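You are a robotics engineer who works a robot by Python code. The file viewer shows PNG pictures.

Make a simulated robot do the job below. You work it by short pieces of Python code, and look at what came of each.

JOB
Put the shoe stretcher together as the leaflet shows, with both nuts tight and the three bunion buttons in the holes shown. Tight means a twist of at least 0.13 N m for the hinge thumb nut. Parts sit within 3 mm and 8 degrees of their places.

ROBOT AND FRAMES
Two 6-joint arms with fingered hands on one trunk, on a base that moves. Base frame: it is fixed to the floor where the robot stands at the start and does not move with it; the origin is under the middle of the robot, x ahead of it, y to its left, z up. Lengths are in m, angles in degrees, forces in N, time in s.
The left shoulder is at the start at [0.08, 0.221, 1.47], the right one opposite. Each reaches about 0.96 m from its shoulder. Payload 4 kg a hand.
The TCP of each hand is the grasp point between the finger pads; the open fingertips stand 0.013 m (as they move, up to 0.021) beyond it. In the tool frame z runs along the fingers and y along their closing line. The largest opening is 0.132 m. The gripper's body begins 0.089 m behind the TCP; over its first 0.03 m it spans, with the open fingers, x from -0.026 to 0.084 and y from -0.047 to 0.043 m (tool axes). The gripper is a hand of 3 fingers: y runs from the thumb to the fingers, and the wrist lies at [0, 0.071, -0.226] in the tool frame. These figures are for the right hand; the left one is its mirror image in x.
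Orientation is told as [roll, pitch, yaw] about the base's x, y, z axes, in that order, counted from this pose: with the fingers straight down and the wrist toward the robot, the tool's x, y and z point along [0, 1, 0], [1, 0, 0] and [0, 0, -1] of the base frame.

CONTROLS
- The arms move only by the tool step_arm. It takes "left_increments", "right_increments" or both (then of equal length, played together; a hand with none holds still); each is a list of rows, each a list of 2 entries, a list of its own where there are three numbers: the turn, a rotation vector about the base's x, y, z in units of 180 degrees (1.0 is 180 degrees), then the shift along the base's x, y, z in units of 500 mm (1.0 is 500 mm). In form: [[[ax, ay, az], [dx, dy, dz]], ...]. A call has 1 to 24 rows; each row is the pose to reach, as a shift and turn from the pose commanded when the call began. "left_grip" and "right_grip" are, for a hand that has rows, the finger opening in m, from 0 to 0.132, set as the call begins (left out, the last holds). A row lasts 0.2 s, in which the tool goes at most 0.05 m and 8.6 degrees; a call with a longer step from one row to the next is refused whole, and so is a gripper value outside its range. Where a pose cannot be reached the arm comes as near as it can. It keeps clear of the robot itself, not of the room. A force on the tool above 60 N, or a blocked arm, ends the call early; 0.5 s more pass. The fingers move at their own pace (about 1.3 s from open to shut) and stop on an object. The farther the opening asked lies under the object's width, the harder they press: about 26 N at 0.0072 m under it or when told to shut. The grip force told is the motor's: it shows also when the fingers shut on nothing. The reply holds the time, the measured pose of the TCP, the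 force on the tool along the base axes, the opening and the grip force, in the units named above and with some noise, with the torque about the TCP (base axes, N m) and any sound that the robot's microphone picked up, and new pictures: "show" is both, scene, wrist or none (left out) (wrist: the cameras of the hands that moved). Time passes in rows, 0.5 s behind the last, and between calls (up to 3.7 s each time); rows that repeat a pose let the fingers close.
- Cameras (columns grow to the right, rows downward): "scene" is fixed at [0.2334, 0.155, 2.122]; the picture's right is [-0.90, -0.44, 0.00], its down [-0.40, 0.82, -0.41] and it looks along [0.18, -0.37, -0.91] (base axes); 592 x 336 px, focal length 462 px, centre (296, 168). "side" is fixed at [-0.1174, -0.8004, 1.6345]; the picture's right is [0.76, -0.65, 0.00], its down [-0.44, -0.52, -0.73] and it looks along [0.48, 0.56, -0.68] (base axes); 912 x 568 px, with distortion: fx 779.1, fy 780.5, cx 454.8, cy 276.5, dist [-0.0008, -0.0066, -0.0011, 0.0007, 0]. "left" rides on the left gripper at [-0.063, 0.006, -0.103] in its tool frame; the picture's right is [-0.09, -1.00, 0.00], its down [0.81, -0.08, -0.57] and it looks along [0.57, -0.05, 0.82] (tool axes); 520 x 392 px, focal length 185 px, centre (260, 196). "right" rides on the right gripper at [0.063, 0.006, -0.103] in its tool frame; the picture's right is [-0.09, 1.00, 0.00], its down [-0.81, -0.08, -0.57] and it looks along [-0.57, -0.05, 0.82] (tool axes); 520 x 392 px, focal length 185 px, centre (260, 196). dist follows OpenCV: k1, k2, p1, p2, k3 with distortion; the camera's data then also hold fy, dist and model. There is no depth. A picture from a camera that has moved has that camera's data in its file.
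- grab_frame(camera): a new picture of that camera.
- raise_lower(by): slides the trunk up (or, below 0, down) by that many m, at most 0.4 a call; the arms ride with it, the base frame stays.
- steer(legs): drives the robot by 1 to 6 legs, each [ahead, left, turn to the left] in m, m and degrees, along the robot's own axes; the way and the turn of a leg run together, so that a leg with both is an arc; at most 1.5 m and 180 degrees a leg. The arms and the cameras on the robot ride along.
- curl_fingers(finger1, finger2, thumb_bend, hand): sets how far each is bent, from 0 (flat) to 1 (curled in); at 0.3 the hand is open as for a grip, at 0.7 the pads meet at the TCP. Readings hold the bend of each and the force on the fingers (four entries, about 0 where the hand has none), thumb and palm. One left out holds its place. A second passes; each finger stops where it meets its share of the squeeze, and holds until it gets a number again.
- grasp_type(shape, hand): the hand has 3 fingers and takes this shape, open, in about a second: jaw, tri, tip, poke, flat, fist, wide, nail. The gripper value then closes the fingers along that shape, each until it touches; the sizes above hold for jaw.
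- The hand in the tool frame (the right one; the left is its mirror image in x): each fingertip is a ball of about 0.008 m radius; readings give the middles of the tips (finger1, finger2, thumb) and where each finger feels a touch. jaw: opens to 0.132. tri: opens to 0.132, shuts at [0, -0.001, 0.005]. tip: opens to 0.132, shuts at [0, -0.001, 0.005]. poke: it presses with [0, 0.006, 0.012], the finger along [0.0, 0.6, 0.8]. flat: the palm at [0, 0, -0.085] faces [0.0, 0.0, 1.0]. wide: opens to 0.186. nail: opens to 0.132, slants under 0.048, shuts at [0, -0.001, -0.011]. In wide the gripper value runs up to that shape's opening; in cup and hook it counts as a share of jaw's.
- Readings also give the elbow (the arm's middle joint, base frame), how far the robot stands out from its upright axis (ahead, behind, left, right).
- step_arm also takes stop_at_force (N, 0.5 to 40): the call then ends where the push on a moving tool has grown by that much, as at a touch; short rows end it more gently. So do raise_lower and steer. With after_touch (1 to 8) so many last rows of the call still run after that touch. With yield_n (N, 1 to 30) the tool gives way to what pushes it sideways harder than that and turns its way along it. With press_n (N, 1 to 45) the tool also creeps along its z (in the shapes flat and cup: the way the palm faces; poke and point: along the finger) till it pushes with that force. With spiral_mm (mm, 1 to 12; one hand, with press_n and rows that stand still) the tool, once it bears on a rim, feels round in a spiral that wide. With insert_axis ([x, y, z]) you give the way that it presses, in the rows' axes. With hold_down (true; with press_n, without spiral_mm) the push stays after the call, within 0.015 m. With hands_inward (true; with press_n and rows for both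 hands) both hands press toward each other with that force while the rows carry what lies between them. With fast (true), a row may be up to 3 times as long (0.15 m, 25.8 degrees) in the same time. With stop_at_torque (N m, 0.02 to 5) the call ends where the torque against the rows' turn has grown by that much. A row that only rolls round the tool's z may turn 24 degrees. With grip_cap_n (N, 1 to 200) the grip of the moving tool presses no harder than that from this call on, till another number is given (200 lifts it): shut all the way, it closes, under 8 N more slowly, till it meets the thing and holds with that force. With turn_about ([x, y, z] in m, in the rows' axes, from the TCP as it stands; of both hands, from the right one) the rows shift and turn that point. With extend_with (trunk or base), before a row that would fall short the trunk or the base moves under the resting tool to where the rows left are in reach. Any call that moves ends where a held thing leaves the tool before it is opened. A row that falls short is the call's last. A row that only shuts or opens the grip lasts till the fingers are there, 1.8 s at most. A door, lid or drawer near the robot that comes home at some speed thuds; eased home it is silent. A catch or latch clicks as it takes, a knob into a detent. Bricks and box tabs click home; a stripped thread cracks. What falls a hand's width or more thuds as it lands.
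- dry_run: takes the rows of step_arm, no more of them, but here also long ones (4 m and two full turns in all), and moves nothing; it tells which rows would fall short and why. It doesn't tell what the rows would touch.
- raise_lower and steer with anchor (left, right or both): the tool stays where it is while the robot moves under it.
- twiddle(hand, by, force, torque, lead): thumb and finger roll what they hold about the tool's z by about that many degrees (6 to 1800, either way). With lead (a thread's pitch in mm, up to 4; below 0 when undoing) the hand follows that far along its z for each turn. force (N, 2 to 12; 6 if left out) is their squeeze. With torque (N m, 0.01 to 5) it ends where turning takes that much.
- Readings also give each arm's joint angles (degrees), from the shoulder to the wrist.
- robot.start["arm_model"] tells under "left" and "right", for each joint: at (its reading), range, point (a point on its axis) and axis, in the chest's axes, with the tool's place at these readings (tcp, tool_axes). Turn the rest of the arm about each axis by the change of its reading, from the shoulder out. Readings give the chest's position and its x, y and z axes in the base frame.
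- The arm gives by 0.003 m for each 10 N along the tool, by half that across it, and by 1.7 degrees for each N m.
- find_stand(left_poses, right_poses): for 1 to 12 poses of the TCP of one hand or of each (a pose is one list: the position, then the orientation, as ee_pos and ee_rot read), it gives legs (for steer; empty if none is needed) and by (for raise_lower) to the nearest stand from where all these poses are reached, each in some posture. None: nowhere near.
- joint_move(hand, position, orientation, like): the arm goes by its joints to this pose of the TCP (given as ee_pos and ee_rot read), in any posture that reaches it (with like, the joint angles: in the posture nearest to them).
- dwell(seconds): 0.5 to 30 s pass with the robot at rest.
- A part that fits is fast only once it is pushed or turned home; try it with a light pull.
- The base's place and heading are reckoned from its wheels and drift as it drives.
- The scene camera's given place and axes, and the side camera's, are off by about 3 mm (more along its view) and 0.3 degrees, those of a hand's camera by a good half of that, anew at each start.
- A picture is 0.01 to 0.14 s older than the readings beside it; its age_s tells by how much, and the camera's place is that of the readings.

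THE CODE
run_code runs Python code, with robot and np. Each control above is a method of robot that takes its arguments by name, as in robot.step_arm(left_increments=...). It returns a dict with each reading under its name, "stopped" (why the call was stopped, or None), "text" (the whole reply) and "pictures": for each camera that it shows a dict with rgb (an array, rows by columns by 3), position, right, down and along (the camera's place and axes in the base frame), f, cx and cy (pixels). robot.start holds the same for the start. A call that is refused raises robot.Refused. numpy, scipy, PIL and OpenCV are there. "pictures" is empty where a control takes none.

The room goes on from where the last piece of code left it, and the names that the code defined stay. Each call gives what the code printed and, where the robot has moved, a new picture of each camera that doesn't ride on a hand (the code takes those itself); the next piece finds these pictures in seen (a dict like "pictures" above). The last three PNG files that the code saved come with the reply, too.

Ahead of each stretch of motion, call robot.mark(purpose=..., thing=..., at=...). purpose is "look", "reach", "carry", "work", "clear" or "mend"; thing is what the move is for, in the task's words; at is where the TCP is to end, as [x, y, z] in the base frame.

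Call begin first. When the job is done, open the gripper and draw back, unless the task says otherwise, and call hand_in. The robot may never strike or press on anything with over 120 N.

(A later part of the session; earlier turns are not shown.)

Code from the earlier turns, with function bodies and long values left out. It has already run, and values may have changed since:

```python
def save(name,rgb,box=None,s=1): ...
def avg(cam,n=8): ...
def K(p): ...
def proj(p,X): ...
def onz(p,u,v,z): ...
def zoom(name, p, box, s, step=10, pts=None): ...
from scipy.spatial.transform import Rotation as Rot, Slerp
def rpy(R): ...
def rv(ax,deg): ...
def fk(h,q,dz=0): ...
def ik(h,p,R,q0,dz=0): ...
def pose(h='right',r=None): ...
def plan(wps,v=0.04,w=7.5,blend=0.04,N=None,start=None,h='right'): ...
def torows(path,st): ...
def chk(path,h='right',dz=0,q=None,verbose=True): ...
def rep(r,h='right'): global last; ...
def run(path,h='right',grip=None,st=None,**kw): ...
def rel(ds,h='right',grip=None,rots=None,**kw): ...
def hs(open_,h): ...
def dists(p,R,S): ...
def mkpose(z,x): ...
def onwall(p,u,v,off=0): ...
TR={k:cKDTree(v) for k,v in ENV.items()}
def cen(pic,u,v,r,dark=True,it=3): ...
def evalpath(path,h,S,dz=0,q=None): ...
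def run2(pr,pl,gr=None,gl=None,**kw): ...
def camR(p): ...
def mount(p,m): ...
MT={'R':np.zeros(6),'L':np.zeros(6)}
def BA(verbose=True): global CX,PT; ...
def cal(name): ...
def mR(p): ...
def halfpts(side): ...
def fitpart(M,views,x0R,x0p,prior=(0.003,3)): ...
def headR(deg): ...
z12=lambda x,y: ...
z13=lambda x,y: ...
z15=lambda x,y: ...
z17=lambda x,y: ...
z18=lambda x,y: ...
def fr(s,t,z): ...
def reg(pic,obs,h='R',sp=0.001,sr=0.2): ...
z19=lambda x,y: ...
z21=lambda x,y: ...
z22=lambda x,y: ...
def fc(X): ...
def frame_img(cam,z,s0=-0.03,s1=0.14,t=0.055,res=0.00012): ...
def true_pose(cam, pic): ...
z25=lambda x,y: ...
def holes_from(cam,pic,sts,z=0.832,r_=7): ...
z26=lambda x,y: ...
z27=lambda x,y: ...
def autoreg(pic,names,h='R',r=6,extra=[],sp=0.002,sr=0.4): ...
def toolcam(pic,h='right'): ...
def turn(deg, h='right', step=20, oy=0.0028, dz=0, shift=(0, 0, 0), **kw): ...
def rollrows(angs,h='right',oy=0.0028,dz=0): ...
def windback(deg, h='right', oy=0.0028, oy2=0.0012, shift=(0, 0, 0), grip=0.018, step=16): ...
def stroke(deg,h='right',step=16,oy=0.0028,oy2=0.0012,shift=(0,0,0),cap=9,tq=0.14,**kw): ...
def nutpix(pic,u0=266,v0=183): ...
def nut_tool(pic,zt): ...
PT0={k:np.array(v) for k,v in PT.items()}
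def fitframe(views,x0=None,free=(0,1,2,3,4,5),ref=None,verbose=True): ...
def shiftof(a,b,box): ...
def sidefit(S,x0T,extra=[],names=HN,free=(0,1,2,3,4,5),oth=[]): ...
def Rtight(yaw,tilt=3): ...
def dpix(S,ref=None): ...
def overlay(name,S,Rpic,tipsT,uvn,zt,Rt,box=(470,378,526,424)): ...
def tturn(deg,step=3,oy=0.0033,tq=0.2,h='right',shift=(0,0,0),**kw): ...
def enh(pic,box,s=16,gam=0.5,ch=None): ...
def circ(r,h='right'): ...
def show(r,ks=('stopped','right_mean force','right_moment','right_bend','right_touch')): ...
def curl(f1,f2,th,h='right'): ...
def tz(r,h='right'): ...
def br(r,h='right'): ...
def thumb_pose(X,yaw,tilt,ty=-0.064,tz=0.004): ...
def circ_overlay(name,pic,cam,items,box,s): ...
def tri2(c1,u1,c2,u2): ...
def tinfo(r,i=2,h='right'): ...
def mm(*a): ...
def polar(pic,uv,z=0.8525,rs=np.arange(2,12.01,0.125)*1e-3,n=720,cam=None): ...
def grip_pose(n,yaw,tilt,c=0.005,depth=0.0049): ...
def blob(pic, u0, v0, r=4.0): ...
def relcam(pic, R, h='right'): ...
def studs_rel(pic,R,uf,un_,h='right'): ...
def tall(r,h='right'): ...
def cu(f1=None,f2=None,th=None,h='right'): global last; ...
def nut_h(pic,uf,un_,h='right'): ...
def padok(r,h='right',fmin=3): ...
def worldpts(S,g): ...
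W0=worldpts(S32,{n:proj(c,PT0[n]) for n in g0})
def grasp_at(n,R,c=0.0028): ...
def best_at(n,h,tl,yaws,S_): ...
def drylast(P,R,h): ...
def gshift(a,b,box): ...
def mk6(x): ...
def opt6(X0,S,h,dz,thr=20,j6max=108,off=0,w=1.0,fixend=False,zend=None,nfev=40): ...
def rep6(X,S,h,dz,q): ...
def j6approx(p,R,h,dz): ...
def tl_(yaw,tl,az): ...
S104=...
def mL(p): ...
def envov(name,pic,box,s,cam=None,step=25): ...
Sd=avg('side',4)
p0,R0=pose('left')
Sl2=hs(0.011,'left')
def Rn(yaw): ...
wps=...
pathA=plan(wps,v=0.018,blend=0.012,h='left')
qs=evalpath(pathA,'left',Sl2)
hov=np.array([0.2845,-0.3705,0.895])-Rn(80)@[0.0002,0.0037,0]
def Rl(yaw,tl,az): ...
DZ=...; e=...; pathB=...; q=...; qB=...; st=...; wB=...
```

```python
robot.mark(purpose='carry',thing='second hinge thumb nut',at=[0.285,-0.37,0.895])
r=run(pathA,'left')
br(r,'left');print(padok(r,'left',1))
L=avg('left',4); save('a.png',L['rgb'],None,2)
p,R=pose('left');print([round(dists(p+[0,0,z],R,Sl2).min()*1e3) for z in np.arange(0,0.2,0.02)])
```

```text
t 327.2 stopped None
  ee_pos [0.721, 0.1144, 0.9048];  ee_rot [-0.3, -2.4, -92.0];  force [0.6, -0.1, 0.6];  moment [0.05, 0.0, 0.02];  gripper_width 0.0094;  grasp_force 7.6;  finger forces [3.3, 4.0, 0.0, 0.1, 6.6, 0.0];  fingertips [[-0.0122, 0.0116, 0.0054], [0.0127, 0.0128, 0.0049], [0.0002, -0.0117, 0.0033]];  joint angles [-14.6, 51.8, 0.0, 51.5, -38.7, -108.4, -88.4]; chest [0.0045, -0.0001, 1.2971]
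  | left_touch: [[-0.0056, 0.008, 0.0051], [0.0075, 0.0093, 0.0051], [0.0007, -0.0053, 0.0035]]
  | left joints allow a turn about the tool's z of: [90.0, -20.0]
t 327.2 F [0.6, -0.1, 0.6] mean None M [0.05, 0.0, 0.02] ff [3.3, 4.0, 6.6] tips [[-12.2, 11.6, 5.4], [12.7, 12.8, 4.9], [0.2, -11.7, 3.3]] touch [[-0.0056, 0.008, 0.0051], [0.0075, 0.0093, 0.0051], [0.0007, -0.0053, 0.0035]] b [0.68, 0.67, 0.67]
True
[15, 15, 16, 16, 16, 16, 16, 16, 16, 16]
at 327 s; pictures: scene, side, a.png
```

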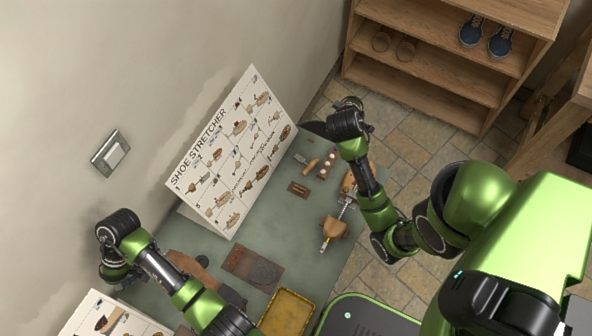

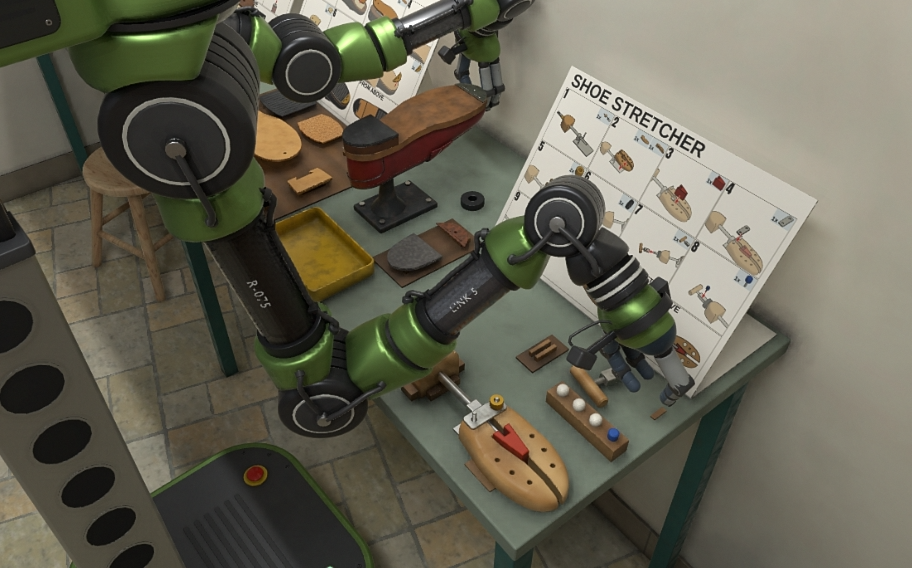

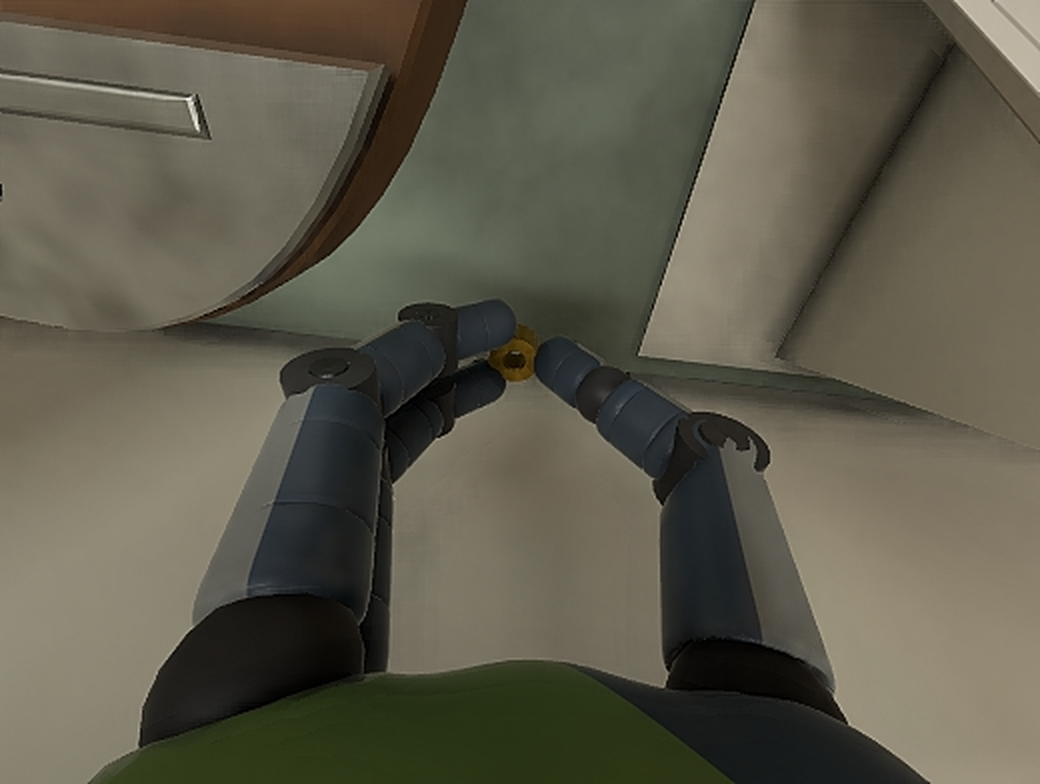

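```python
r=robot.raise_lower(by=0.19);rep(r,'left');br(r,'left')
DZ=0.19
st=pose('left')
YW=73
hov=np.array([0.2845,-0.3705,0.885])-Rn(YW)@[0.0002,0.0037,0]
T=(28,40,30,6)
wB=[(np.array([0.68,0.06,1.045]),Rl(-80,T[0],-14)),(np.array([0.58,-0.03,1.003]),Rl(-52,T[1],-27)),(np.array([0.46,-0.15,0.94]),Rl(-3,T[2],-44)),(np.array([0.32,-0.315,0.905]),Rl(55,T[3],-65)),(hov,Rn(YW))]
pathB=plan(wB,N=24,start=st,h='left',blend=0.05,w=8.4)
qB=evalpath(pathB,'left',Sl2,DZ)
print(max([round(np.linalg.norm(b[0]-a[0]),3) for a,b in zip([st]+pathB,pathB)]),max([round(np.degrees(Rot.from_matrix(b[1]@a[1].T).magnitude()),2) for a,b in zip([st]+pathB,pathB)]))
pr0,Rr0=pose('right');print(pr0,rpy(Rr0))
sh=np.array([0.08,-0.221,0])
def swing(a,n=24,m=18):
    out=[]
    for i in range(n):
        u=min(1,(i+1)/m);u=u*u*(3-2*u);Rz=rv([0,0,1],-a*u)
        out.append((sh+Rz@(pr0-sh),Rz@Rr0))
    return out
for a in (20,30,40,50):
    d=robot.dry_run(right_increments=torows(swing(a),pose('right')),left_increments=torows(pathB,st));print(a,d['text'][:600])
```

```text
t 330.2 stopped None
  ee_pos [0.7225, 0.1148, 1.0946];  ee_rot [-0.4, -2.4, -92.0];  force [-0.5, -0.7, -0.5];  moment [0.02, 0.02, 0.01];  gripper_width 0.0094;  grasp_force 7.5;  finger forces [3.2, 4.3, 0.0, 0.0, 6.7, 0.1];  fingertips [[-0.0122, 0.0116, 0.0054], [0.0127, 0.0128, 0.0049], [0.0002, -0.0117, 0.0033]];  joint angles [-14.6, 51.8, 0.0, 51.6, -38.7, -108.5, -88.5]; chest [0.0046, -0.0004, 1.484]
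  | left_touch: [[-0.0061, 0.0088, 0.0047], [0.0067, 0.0088, 0.0057], [0.0013, -0.0049, 0.0046]]
t 330.2 F [-0.5, -0.7, -0.5] mean None M [0.02, 0.02, 0.01] ff [3.2, 4.3, 6.7] tips [[-12.2, 11.6, 5.4], [12.7, 12.8, 4.9], [0.2, -11.7, 3.3]] touch [[-0.0061, 0.0088, 0.0047], [0.0067, 0.0088, 0.0057], [0.0013, -0.0049, 0.0046]] b [0.68, 0.67, 0.67]
n 24 margin [10, -5, -21, -29, -34, -38, -40, -40, -39, -36, -34, -31, -27, -23, -19, -12, -1, 10, 10, 10, 10, 10, 10, 10]
 clear [31, 58, 69, 53, 39, 26, 24, 33, 53, 76, 93, 98, 112, 123, 127, 136, 148, 163, 182, 201, 222, 244, 253, 257] arm 66
0.037 8.68
[ 0.4218 -0.5205  1.1312] [-15.3  11.1  84.7]
20 every row is in reach
left fingertips at the last pose, as now bent (base frame): [[0.298, -0.367, 0.881], [0.276, -0.358, 0.881], [0.28, -0.386, 0.881]]
right fingertips at the last pose, as now bent (base frame): [[0.296, -0.599, 1.119], [0.317, -0.607, 1.126], [0.289, -0.64, 1.132]]
30 every row is in reach
left fingertips at the last pose, as now bent (base frame): [[0.298, -0.367, 0.881], [0.276, -0.358, 0.881], [0.28, -0.386, 0.881]]
right fingertips at the last pose, as now bent (base frame): [[0.227, -0.631, 1.119], [0.246, -0.643, 1.126], [0.213, -0.67, 1.132]]
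40 every row is in reach
left fingertips at the last pose, as now bent (base frame): [[0.298, -0.367, 0.881], [0.276, -0.358, 0.881], [0.28, -0.386, 0.881]]
right fingertips at the last pose, as now bent (base frame): [[0.153, -0.65, 1.119], [0.17, -0.665, 1.126], [0.132, -0.686, 1.132]]
50 every row is in reach
left fingertips at the last pose, as now bent (base frame): [[0.298, -0.367, 0.881], [0.276, -0.358, 0.881], [0.28, -0.386, 0.881]]
right fingertips at the last pose, as now bent (base frame): [[0.078, -0.657, 1.119], [0.092, -0.675, 1.126], [0.051, -0.689, 1.132]]
at 330 s; pictures: scene, side
```

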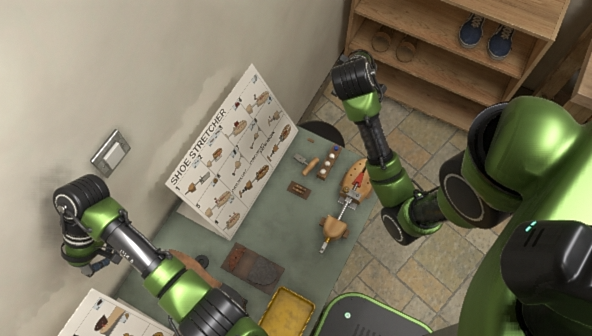

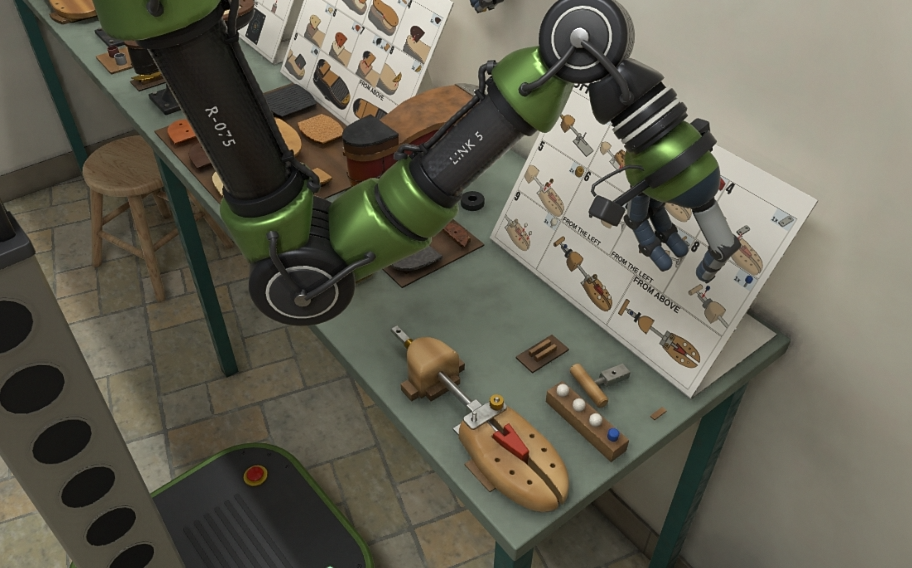

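```python
YW=71
hov=np.array([0.2845,-0.3705,0.885])-Rn(YW)@[0.0002,0.0037,0]
T=(27,39,29,6)
wB=[(np.array([0.68,0.06,1.045]),Rl(-80,T[0],-14)),(np.array([0.58,-0.03,1.003]),Rl(-52,T[1],-27)),(np.array([0.46,-0.15,0.94]),Rl(-3,T[2],-44)),(np.array([0.32,-0.315,0.905]),Rl(54,T[3],-65)),(hov,Rn(YW))]
pathB=plan(wB,N=24,start=st,h='left',blend=0.05,w=8.4)
qB=evalpath(pathB,'left',Sl2,0)
print(max([round(np.linalg.norm(b[0]-a[0]),3) for a,b in zip([st]+pathB,pathB)]),max([round(np.degrees(Rot.from_matrix(b[1]@a[1].T).magnitude()),2) for a,b in zip([st]+pathB,pathB)]))
def armS(h,q,S,dz=0):
    p,R,P=fk(h,q,dz);E,Wr,Sh=P[3],P[5],P[1]
    return np.vstack([np.c_[np.linspace(E,Wr,10),np.interp(np.linspace(0,1,10),[0,0.3,0.45,0.8,1],[0.075,0.055,0.042,0.045,0.055])],np.c_[np.linspace(Sh,E,6),np.full(6,0.075)],np.c_[S[:,:3]@R.T+p,S[:,3]]])
def gap(ql,qr,dz=0):
    A=armS('left',ql,Sl2,dz);B=armS('right',qr,hs(0.024,'right'),dz)
    return (np.linalg.norm(A[:,None,:3]-B[None,:,:3],axis=2)-A[:,None,3]-B[None,:,3]).min()*1e3
for a in (20,30,40):
    qr=chk(swing(a),'right',0,verbose=False)
    print(a,[round(gap(x,y)) for x,y in zip(qB,qr)])
```

```text
n 24 margin [7, 7, 8, 9, 8, 7, 6, 5, 4, 3, 3, 5, 8, 11, 15, 19, 23, 28, 33, 38, 45, 43, 41, 40]
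 clear [30, 58, 69, 52, 38, 26, 24, 33, 53, 75, 94, 99, 112, 122, 126, 135, 147, 162, 180, 200, 220, 244, 253, 257] arm 50
0.036 8.53
20 [281, 279, 278, 275, 273, 273, 271, 266, 262, 257, 243, 230, 218, 207, 191, 167, 146, 129, 114, 97, 80, 53, 36, 28]
30 [281, 279, 278, 276, 275, 275, 274, 270, 267, 263, 251, 240, 229, 218, 203, 179, 158, 140, 125, 108, 92, 70, 52, 44]
40 [281, 279, 278, 277, 276, 278, 277, 274, 271, 269, 260, 249, 240, 229, 215, 192, 171, 153, 138, 120, 103, 83, 66, 58]
at 330 s; pictures: none, as the robot has not moved
```

```python
robot.mark(purpose='carry',thing='second hinge thumb nut',at=hov.round(4).tolist())
r=run2(swing(35),pathB)
rep(r,'left');br(r,'left')
L=avg('left',8); zoom('a.png',L,(190,110,330,250),6); save('b.png',L['rgb'],None,2)
```

```text
t 335.8 stopped None
  ee_pos [0.1866, -0.6617, 1.1309];  ee_rot [-15.2, 10.9, 49.7];  force [0.3, 0.0, -0.3];  moment [0.02, -0.05, -0.01];  gripper_width 0.023;  grasp_force 0.0;  finger forces [0.0, 0.0, 0.1, 0.0, 0.0, 0.0];  fingertips [[0.0122, 0.0197, 0.0057], [-0.0118, 0.0188, 0.0049], [-0.0004, -0.0222, 0.004]];  joint angles [67.3, 5.7, 0.0, 129.8, -36.7, -93.4, -129.4]; chest [0.0025, -0.0036, 1.4855]
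  | left_touch: [[-0.0075, 0.0083, 0.0056], [0.0073, 0.0078, 0.0045], [0.0004, -0.006, 0.0048]]
  | left joints allow a turn about the tool's z of: [30.0, -30.0]
  | right joints allow a turn about the tool's z of: [30.0, -40.0]
  left [0.2827, -0.374, 0.8855] [-0.1, -2.8, 70.8] [-0.5, -0.3, -1.1]
t 335.8 stopped None
  ee_pos [0.2827, -0.374, 0.8855];  ee_rot [-0.1, -2.8, 70.8];  force [-0.5, -0.3, -1.1];  moment [0.05, -0.01, -0.02];  gripper_width 0.0092;  grasp_force 9.3;  finger forces [3.7, 5.6, 0.1, 0.0, 7.1, 0.0];  fingertips [[-0.0119, 0.0111, 0.0033], [0.012, 0.011, 0.0051], [0.0005, -0.0118, 0.0043]];  joint angles [-67.6, 34.9, 0.0, 47.3, 28.7, -56.0, 127.7]; chest [0.0025, -0.0036, 1.4855]
  | left_touch: [[-0.0075, 0.0083, 0.0056], [0.0073, 0.0078, 0.0045], [0.0004, -0.006, 0.0048]]
  | left joints allow a turn about the tool's z of: [30.0, -30.0]
  | right joints allow a turn about the tool's z of: [30.0, -40.0]
t 335.8 F [-0.5, -0.3, -1.1] mean None M [0.05, -0.01, -0.02] ff [3.7, 5.6, 7.1] tips [[-11.9, 11.1, 3.3], [12.0, 11.0, 5.1], [0.5, -11.8, 4.3]] touch [[-0.0075, 0.0083, 0.0056], [0.0073, 0.0078, 0.0045], [0.0004, -0.006, 0.0048]] b [0.69, 0.68, 0.67]
at 336 s; pictures: scene, side, a.png, b.png
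```

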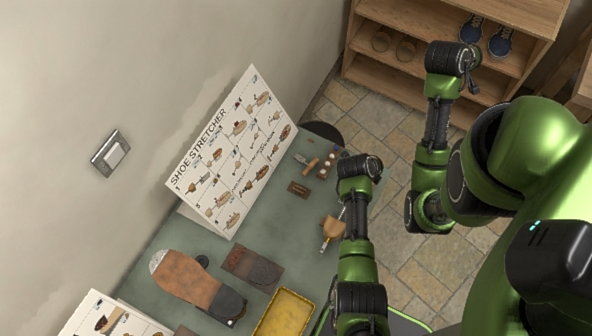

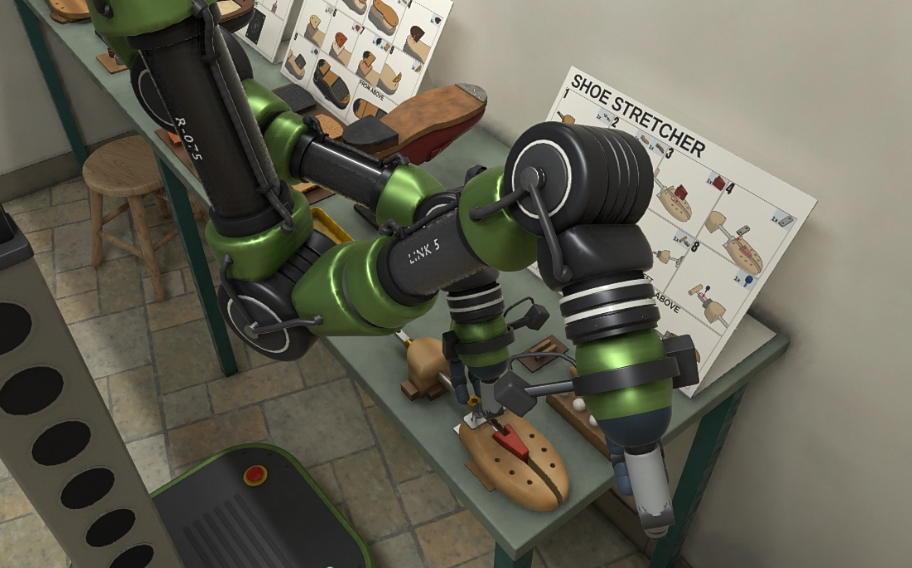

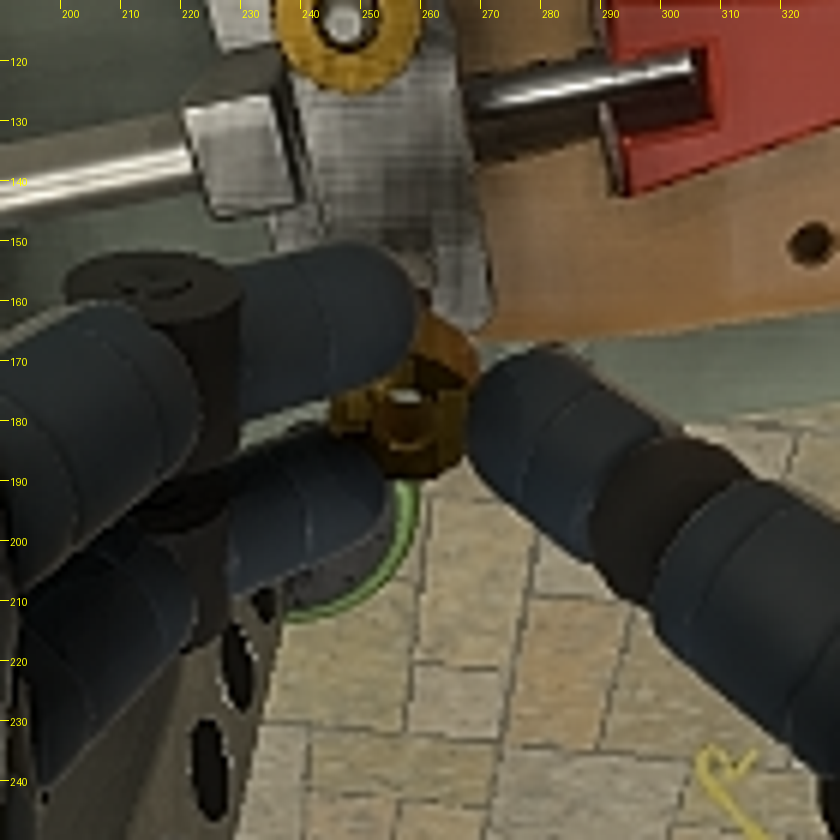

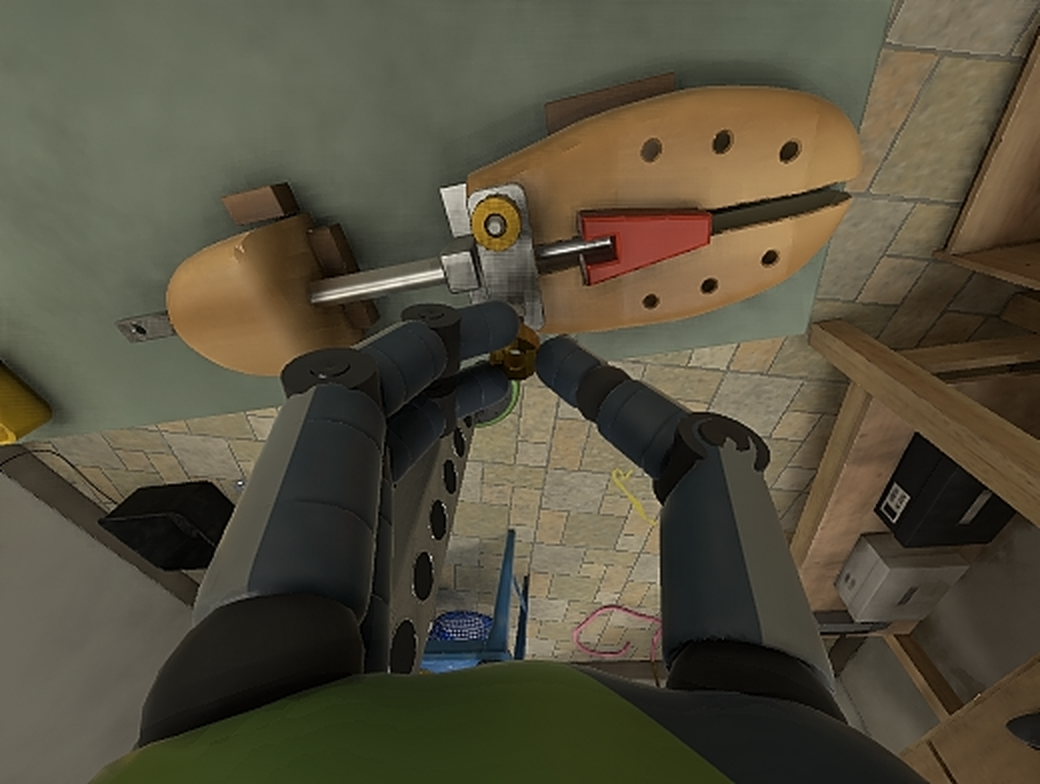

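```python
L=avg('left',16);L1=L
g=(255*(L['rgb']/255.)**0.55).astype(np.uint8)
zoom('a.png',g,(232,145,286,199),16,5)
print({k:np.round(v,4) for k,v in PT0.items()}); print(W0)
```

```text
{'tang': array([ 0.3116, -0.179 ,  0.831 ]), 'pl_nh': array([ 0.2753, -0.3411,  0.8043]), 'pl_fh': array([ 0.3335, -0.3438,  0.8039]), 'pl_nt': array([ 0.2711, -0.4508,  0.8024]), 'pl_ft': array([ 0.3285, -0.4534,  0.8037]), 'post': array([ 0.3039, -0.3489,  0.8362]), 'st_n': array([ 0.4374, -0.3243,  0.8183]), 'st_f': array([ 0.473 , -0.3259,  0.8186]), 'nut1': array([ 0.5164, -0.2266,  0.8124]), 'handle': array([ 0.4965, -0.4191,  0.8155]), 'b1': array([ 0.4118, -0.4027,  0.8312]), 'b2': array([ 0.4101, -0.4327,  0.8309]), 'b3': array([ 0.4083, -0.4627,  0.8315]), 'blue': array([ 0.4073, -0.492 ,  0.8358]), 'scrap': array([ 0.4971, -0.4975,  0.8033]), 'nut2': array([0.6663, 0.1238, 0.8115]), 'ring': array([ 0.6077, -0.0024,  0.8141]), 'Bh1': array([0.6919, 0.0001, 0.8283]), 'tph': array([ 0.5244, -0.055 ,  0.8169]), 'A0': array([ 0.4416, -0.1398,  0.8357]), 'A1': array([ 0.4283, -0.1955,  0.8283]), 'A2': array([ 0.4294, -0.2199,  0.8282]), 'A3': array([ 0.4351, -0.2429,  0.8286]), 'a0': array([ 0.4001, -0.1165,  0.8357]), 'a1': array([ 0.3853, -0.1727,  0.8289]), 'a2': array([ 0.3859, -0.1966,  0.8285]), 'a3': array([ 0.391 , -0.2202,  0.8288]), 'studF': array([ 0.3213, -0.3712,  0.8572]), 'w1': array([ 0.4928, -0.1337,  0.839 ]), 'w2': array([ 0.478 , -0.154 ,  0.8393]), 'w3': array([ 0.5239, -0.1682,  0.8384]), 'w4': array([ 0.5167, -0.1759,  0.8396]), 'tapeF1': array([ 0.3527, -0.3954,  0.8035]), 'tapeF2': array([ 0.3503, -0.4451,  0.8039]), 'studN': array([ 0.2851, -0.3696,  0.8572]), 'An1': array([ 0.2692, -0.4256,  0.832 ]), 'An2': array([ 0.2695, -0.4497,  0.8321]), 'An3': array([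 0.2749, -0.4729,  0.8322]), 'Bh0': array([ 0.7066, -0.0565,  0.8348]), 'Bh2': array([0.6923, 0.0241, 0.8284]), 'Bh3': array([0.698 , 0.048 , 0.8279]), 'toe': array([0.6637, 0.062 , 0.9741]), 'Bo1': array([ 0.3359, -0.4275,  0.8319]), 'Bo2': array([ 0.3355, -0.4515,  0.8322]), 'hA1': array([ 0.2727, -0.4258,  0.832 ]), 'hA2': array([ 0.274, -0.45 ,  0.832]), 'hA3': array([ 0.2804, -0.4732,  0.832 ]), 'hB1': array([ 0.3297, -0.4282,  0.832 ]), 'hB2': array([ 0.3262, -0.4523,  0.832 ]), 'hB3': array([ 0.3183, -0.475 ,  0.832 ])}
{'tang': array([ 0.3109, -0.1813,  0.831 ]), 'hA1': array([ 0.2721, -0.426 ,  0.832 ]), 'hA2': array([ 0.2735, -0.4501,  0.832 ]), 'hA3': array([ 0.2799, -0.4731,  0.832 ]), 'hB1': array([ 0.3288, -0.4287,  0.832 ]), 'hB2': array([ 0.3255, -0.4523,  0.832 ]), 'hB3': array([ 0.3176, -0.4748,  0.832 ])}
at 336 s; pictures: a.png
```

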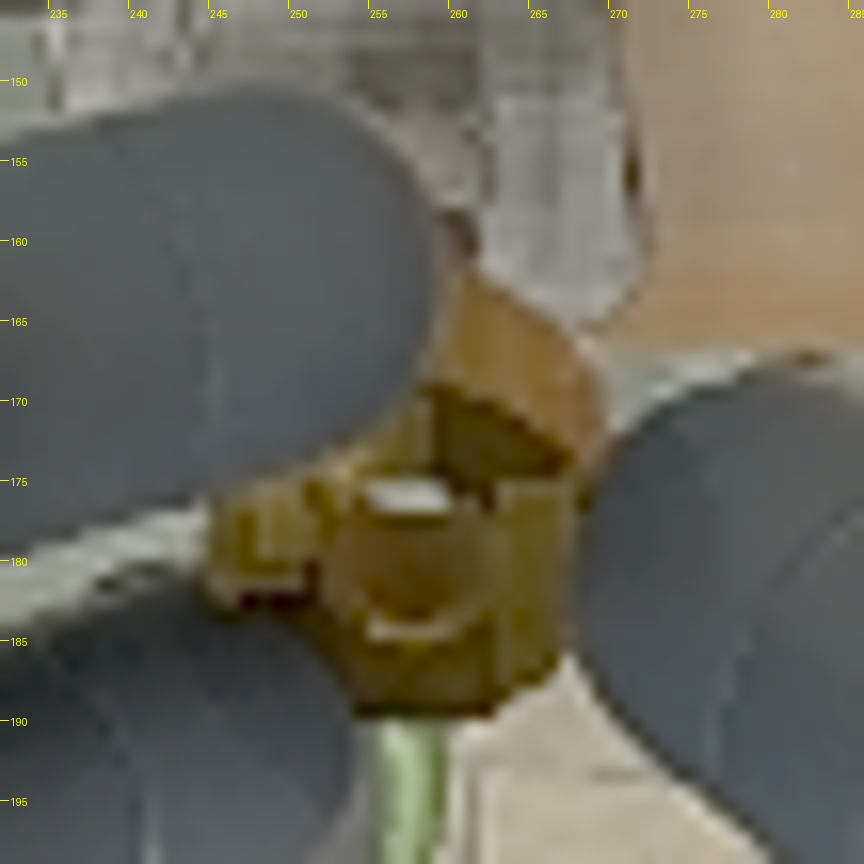

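```python
def regL(pic,names=('hA1','hA2','hA3','hB1','hB2','hB3'),extra=[],r=6,sp=0.004,sr=0.6):
    c0=mount(pic,MT['L']);obs=[]
    for n in names:
        u,v=proj(c0,PT0[n]);c_=cen(pic,u,v,r);c_=cen(pic,*c_,r);obs.append((PT0[n],c_))
    print([np.round(o[1],1).tolist() for o in obs])
    return reg(pic,obs+list(extra),'L',sp,sr)
fs=blob(L,247.3,113.3,4.5);print(fs)
cam=regL(L,extra=[(PT0['studF'],fs)])
print('near stud px',proj(cam,PT0['studN']),'base',proj(cam,PT0['studN']-[0,0,0.0142]))
p,R=pose('left');m=mL(L)
off=cam['position']-m['position'];print('cam off',off*1e3)
Rd=camR(cam)@camR(m).T;pt=cam['position']+Rd@(p-m['position']);print('true tcp',pt,rpy(Rd@R))
for zt in (0.002,0.0027,0.0035):
    print(zt,onz(toolcam(L,'left'),257.6,179.8,zt)*1e3, onz(cam,257.6,179.8,pt[2]-zt))
circ_overlay('a.png',g,cam,[('d',PT0['studN'],0.003),('d',PT0['studN']-[0,0,0.0142],0.003),('d',PT0['studF'],0.003)],(225,100,295,200),9)
```

```text
[247.3796 113.8169]
[[325.5, 150.8], [354.7, 143.0], [384.9, 129.1], [325.8, 75.2], [360.8, 71.2], [394.5, 76.0]]
reg [0.8 2.6 1.9] [ 0.18 -0.03  0.17] res px [-0.2 -0.1 -0.3  0.5  0.   0.6 -0.6 -0.1  0.  -0.   0.2 -0.8  0.7  0.1]
near stud px [258.5505 162.4762] base [259.5507 155.4804]
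cam off [0.7857 2.629  1.9417]
true tcp [ 0.2835 -0.3712  0.8875] [-0.0687 -2.9803 70.9646]
0.002 [-2.4249  1.5909  2.    ] [ 0.2853 -0.3708  0.8855]
0.0027 [-2.0211  1.5615  2.7   ] [ 0.2849 -0.3706  0.8848]
0.0035 [-1.5595  1.5279  3.5   ] [ 0.2845 -0.3705  0.884 ]
at 336 s; pictures: a.png
```

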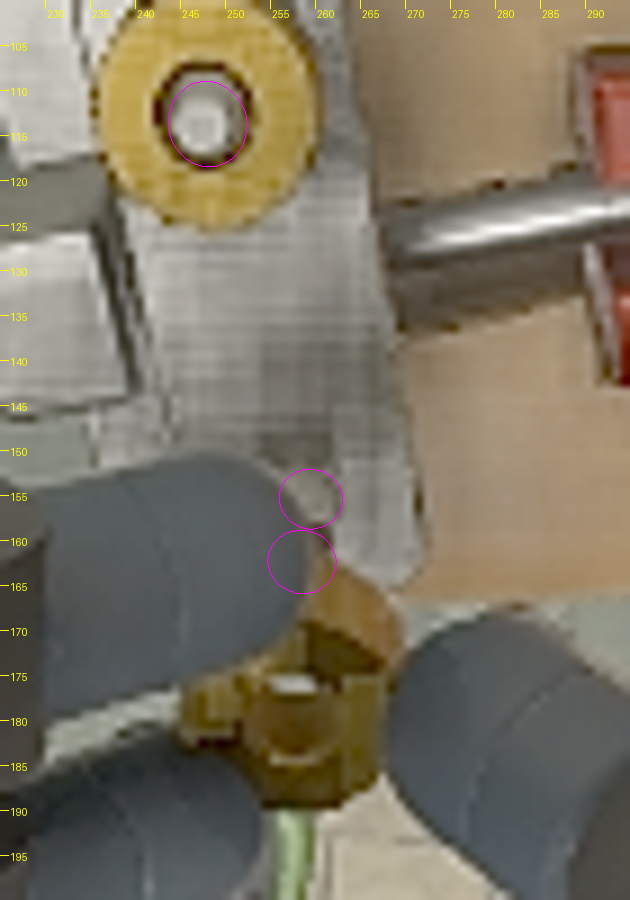

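```python
robot.mark(purpose='carry',thing='second hinge thumb nut',at=[0.2834,-0.3731,0.858])
s=np.array([0.0007,0.0009,0])
r=rel([s*0.6+[0,0,-0.006],s+[0,0,-0.012],s+[0,0,-0.0145]],'left')
def nutoff(zt=0.0036):
    global L,cam
    L=avg('left',12);c0=mL(L)
    p,R=pose('left')
    cam=regL(L,r=6.5)
    fs=blob(L,*proj(cam,PT0['studF']),4.5)
    cam=regL(L,extra=[(PT0['studF'],fs)],r=6.5)
    Rd=camR(cam)@camR(c0).T;pt=cam['position']+Rd@(p-c0['position'])
    n=onz(cam,257.6,179.8,pt[2]-zt);print('true tcp',pt,'nut top',n,'to stud',(PT0['studN']-n)*1e3)
    g=(255*(L['rgb']/255.)**0.55).astype(np.uint8)
    circ_overlay('a.png',g,cam,[('d',PT0['studN'],0.003),('d',PT0['studN']-[0,0,0.0142],0.003),('d',PT0['studF'],0.003),('d',n,0.0085)],(225,105,295,205),9)
    return n
n=nutoff()
```

```text
t 336.9 stopped None
  ee_pos [0.284, -0.3735, 0.8696];  ee_rot [-0.1, -2.8, 70.8];  force [-0.5, 1.1, 0.2];  moment [-0.03, 0.0, 0.02];  gripper_width 0.0078;  grasp_force 9.0;  finger forces [3.7, 6.3, 0.0, 0.1, 7.7, 0.0];  fingertips [[-0.012, 0.0109, 0.0043], [0.012, 0.011, 0.0051], [0.0005, -0.0118, 0.0043]];  joint angles [-67.5, 35.9, 0.0, 43.1, 29.9, -53.2, 125.6]; chest [0.0025, -0.0036, 1.4855]
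  | left_touch: [[-0.0071, 0.0078, 0.0053], [0.0072, 0.0091, 0.0052], [0.001, -0.005, 0.0048]]
  | left joints allow a turn about the tool's z of: [20.0, -30.0]
[[330.5, 158.2], [362.1, 150.2], [395.5, 135.3], [331.2, 78.0], [370.7, 72.9], [407.2, 78.1]]
reg [1.2 2.5 2.9] [ 0.09  0.02 -0.1 ] res px [ 0.1 -0.1 -0.   0.1 -0.3  0.5  0.3 -0.1 -0.3  0.4  0.2 -0.7]
[[330.5, 158.2], [362.1, 150.2], [395.5, 135.3], [331.2, 78.0], [370.7, 72.9], [407.2, 78.1]]
reg [-0.1  1.6  2.5] [ 0.33 -0.3   0.1 ] res px [-0.3  0.1 -0.3  0.4 -0.2  0.8 -0.1 -0.6 -0.4  0.1  0.3 -0.8  0.7  0.3]
true tcp [ 0.2844 -0.3714  0.8719] nut top [ 0.2849 -0.3697  0.8683] to stud [  0.1619   0.0821 -11.144 ]
at 337 s; pictures: scene, side, a.png
```

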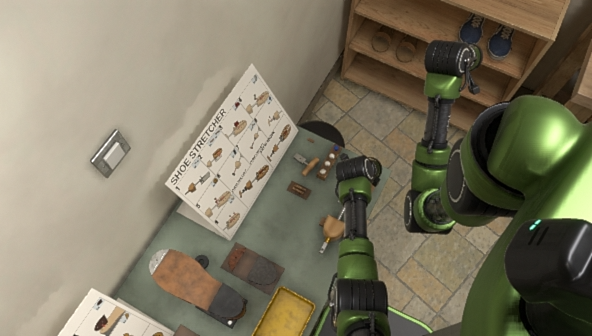

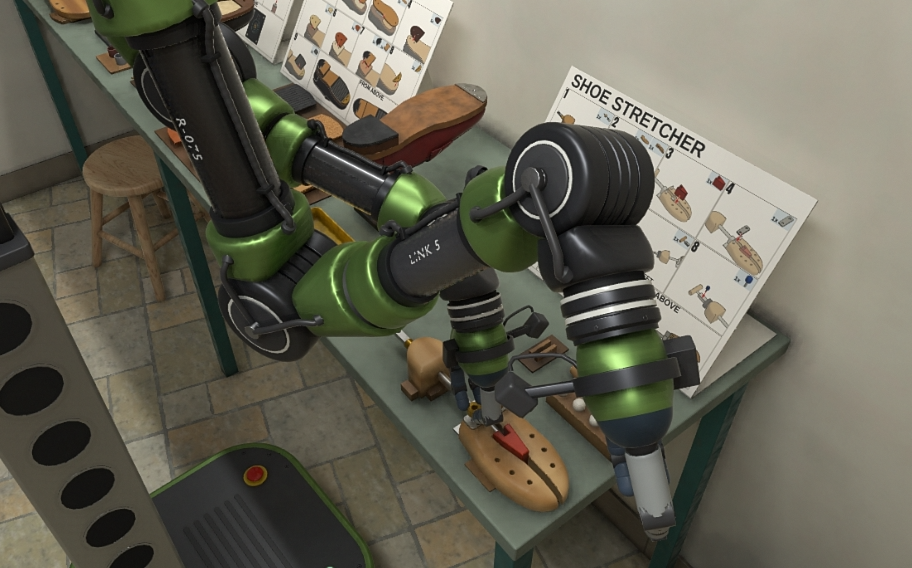

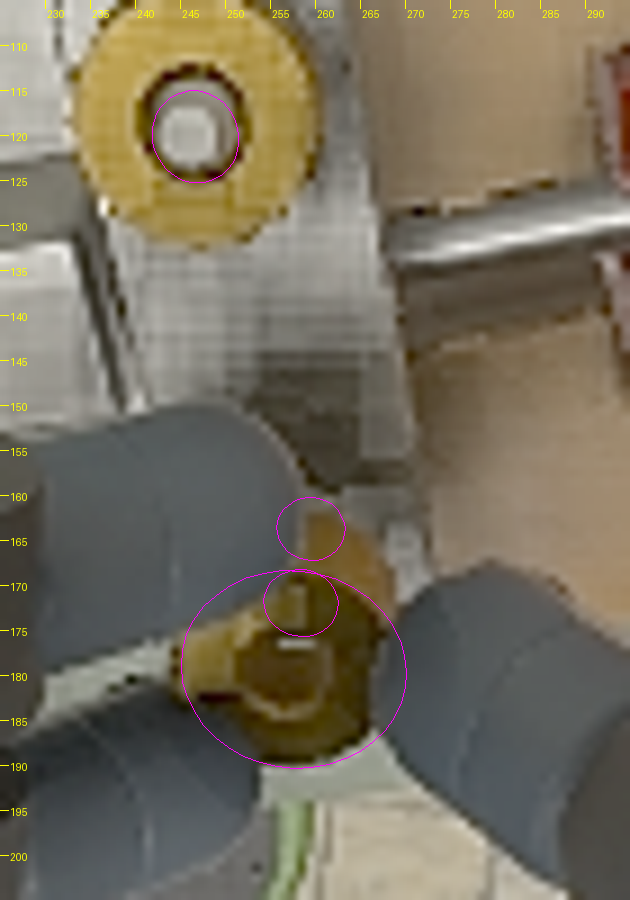

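```python
s=np.array([0.0,-0.0003,0])
r=rel([s+[0,0,-z] for z in (0.002,0.004,0.006,0.008,0.010,0.0115)],'left',stop_at_force=2.5)
br(r,'left')
n=nutoff()
```

```text
t 338.7 stopped None
  ee_pos [0.2837, -0.374, 0.8602];  ee_rot [-0.2, -2.8, 70.8];  force [1.3, 0.2, 1.4];  moment [0.04, -0.03, -0.02];  gripper_width 0.0077;  grasp_force 8.6;  finger forces [4.9, 6.6, 0.0, 0.0, 7.9, 0.0];  fingertips [[-0.012, 0.0109, 0.0043], [0.0118, 0.013, 0.0053], [0.0005, -0.0118, 0.0043]];  joint angles [-67.6, 37.2, 0.0, 38.9, 31.1, -50.6, 123.7]; chest [0.0025, -0.0034, 1.4856]
  | left_touch: [[-0.0073, 0.0086, 0.0053], [0.008, 0.0086, 0.0052], [0.0009, -0.0046, 0.004]]
  | left joints allow a turn about the tool's z of: [20.0, -30.0]
t 338.7 F [1.3, 0.2, 1.4] mean None M [0.04, -0.03, -0.02] ff [4.9, 6.6, 7.9] tips [[-12.0, 10.9, 4.3], [11.8, 13.0, 5.3], [0.5, -11.8, 4.3]] touch [[-0.0073, 0.0086, 0.0053], [0.008, 0.0086, 0.0052], [0.0009, -0.0046, 0.004]] b [0.68, 0.67, 0.68]
[[333.9, 164.4], [367.4, 156.3], [402.9, 141.2], [335.5, 79.2], [378.1, 73.9], [417.7, 79.4]]
reg [0.7 3.3 3. ] [-0.01 -0.    0.08] res px [-0.2  0.  -0.1  0.   0.1  0.   0.2 -0.1 -0.2  0.5  0.1 -0.4]
[[333.9, 164.4], [367.4, 156.3], [402.9, 141.2], [335.5, 79.2], [378.1, 73.9], [417.7, 79.4]]
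reg [0.1 2.7 2.6] [ 0.14 -0.14  0.17] res px [-0.5  0.2 -0.3  0.3  0.1  0.3 -0.2 -0.4 -0.3  0.2  0.3 -0.6  0.6  0.2]
true tcp [ 0.284  -0.3713  0.8627] nut top [ 0.2864 -0.3706  0.8591] to stud [-1.2761  0.9204 -1.9231]
at 339 s; pictures: scene, side, a.png
```

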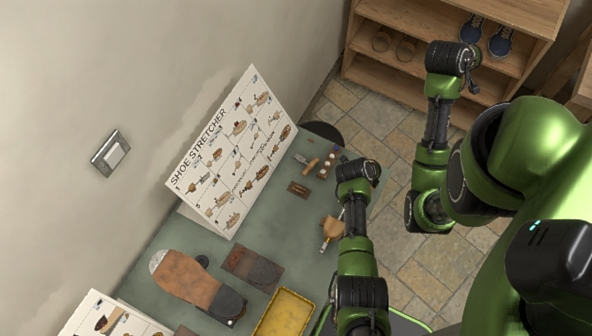

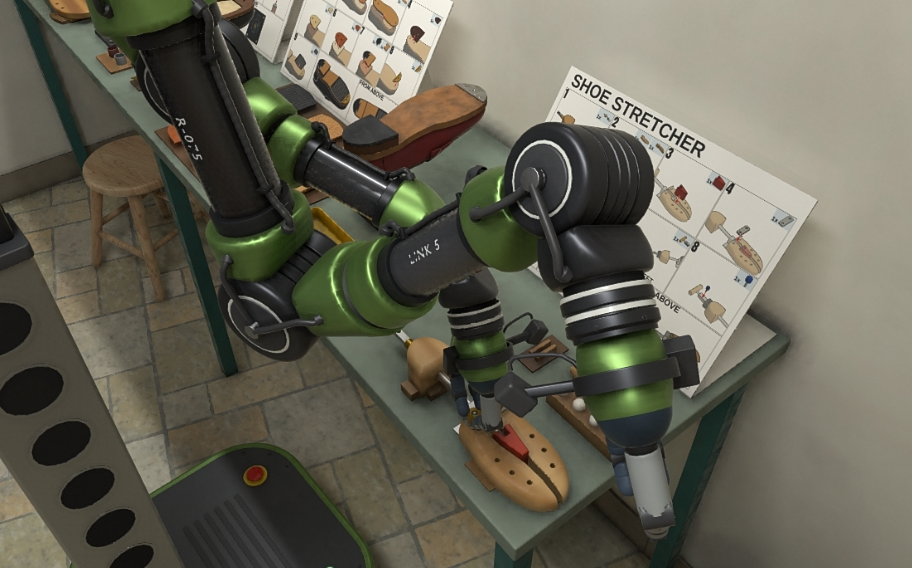

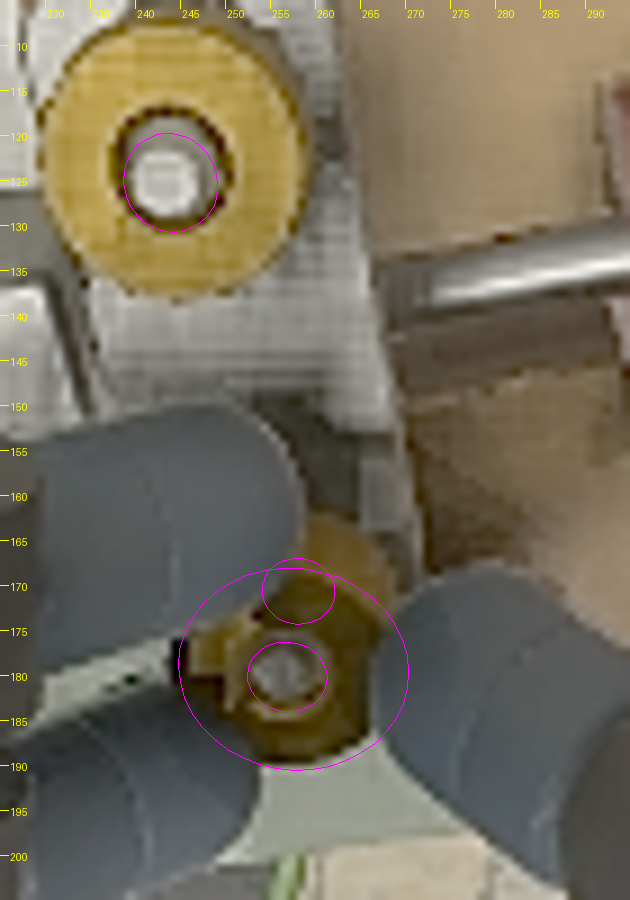

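```python
robot.mark(purpose='clear',thing='second hinge thumb nut',at=[0.284,-0.374,0.96])
p,R=pose('left')
s=R@[0,0.0015,0]
r=rel([[0,0,0],s*0.5,s+[0,0,0.002],s+[0,0,0.010]],'left',grip=0.02)
br(r,'left')
L=avg('left',8); zoom('a.png',L,(215,105,315,205),8)
```

```text
t 340.7 stopped None
  ee_pos [0.2854, -0.3727, 0.8679];  ee_rot [-0.2, -2.7, 70.8];  force [-0.2, 0.4, 0.6];  moment [-0.04, -0.01, 0.02];  gripper_width 0.0207;  grasp_force 0.2;  finger forces [0.1, 0.0, 0.1, 0.0, 0.0, 0.0];  fingertips [[-0.0124, 0.0176, 0.0045], [0.0116, 0.0179, 0.005], [-0.0003, -0.0193, 0.003]];  joint angles [-67.5, 35.8, 0.0, 42.9, 30.1, -52.9, 125.2]; chest [0.0024, -0.0035, 1.4855]
  | left joints allow a turn about the tool's z of: [20.0, -30.0]
t 340.7 F [-0.2, 0.4, 0.6] mean None M [-0.04, -0.01, 0.02] ff [0.1, 0.0, 0.0] tips [[-12.4, 17.6, 4.5], [11.6, 17.9, 5.0], [-0.3, -19.3, 3.0]] touch None b [0.64, 0.64, 0.64]
at 341 s; pictures: scene, side, a.png
```

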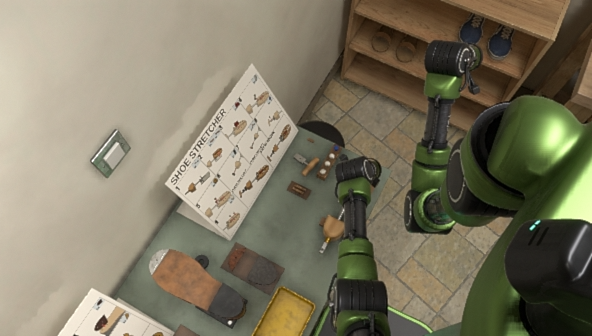

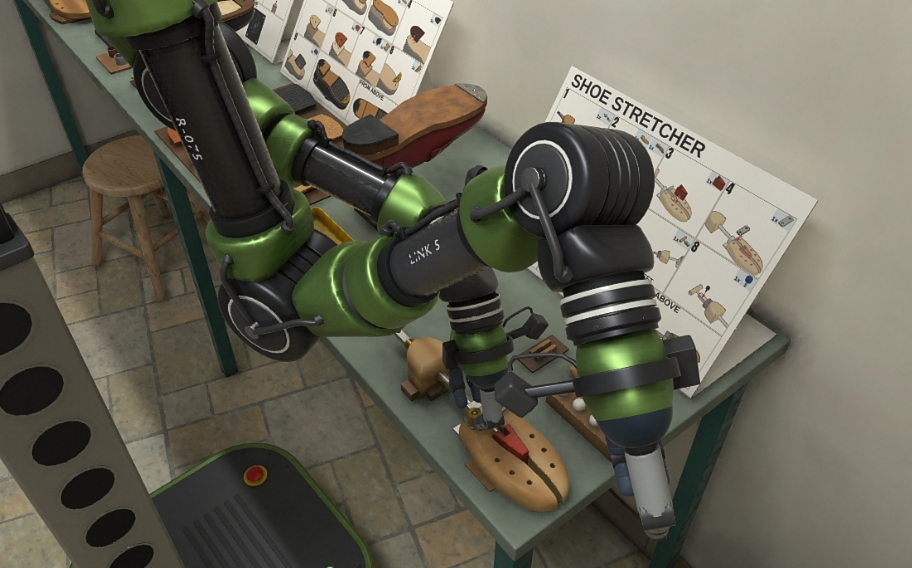

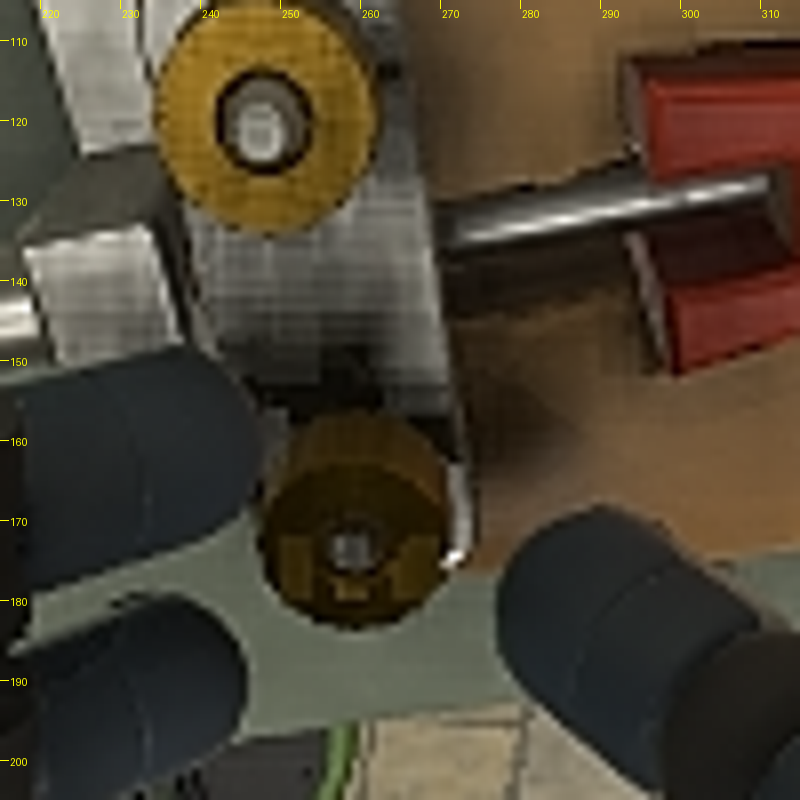

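```python
zoom('a.png',(255*(Sd['rgb']/255.)**0.6).astype(np.uint8),(450,180,496,222),18,5)
print({k:(len(t.data),t.data.min(0).round(3),t.data.max(0).round(3)) for k,t in TR.items()})
zoom('b.png',S104,(380,310,470,400),10,10)
```

```text
{'shoe': (41488, array([0.407, 0.018, 0.885]), array([0.682, 0.119, 0.976])), 'leaf1': (14400, array([ 0.548, -0.517,  0.806]), array([ 0.717, -0.092,  1.068])), 'leaf2': (14400, array([0.575, 0.188, 0.803]), array([0.748, 0.612, 1.065])), 'low': (14798, array([ 0.26, -0.09,  0.81]), array([0.575, 0.55 , 0.89 ])), 'switch': (684, array([ 0.765, -0.11 ,  1.197]), array([ 0.77 , -0.025,  1.287]))}
at 341 s; pictures: a.png, b.png
```

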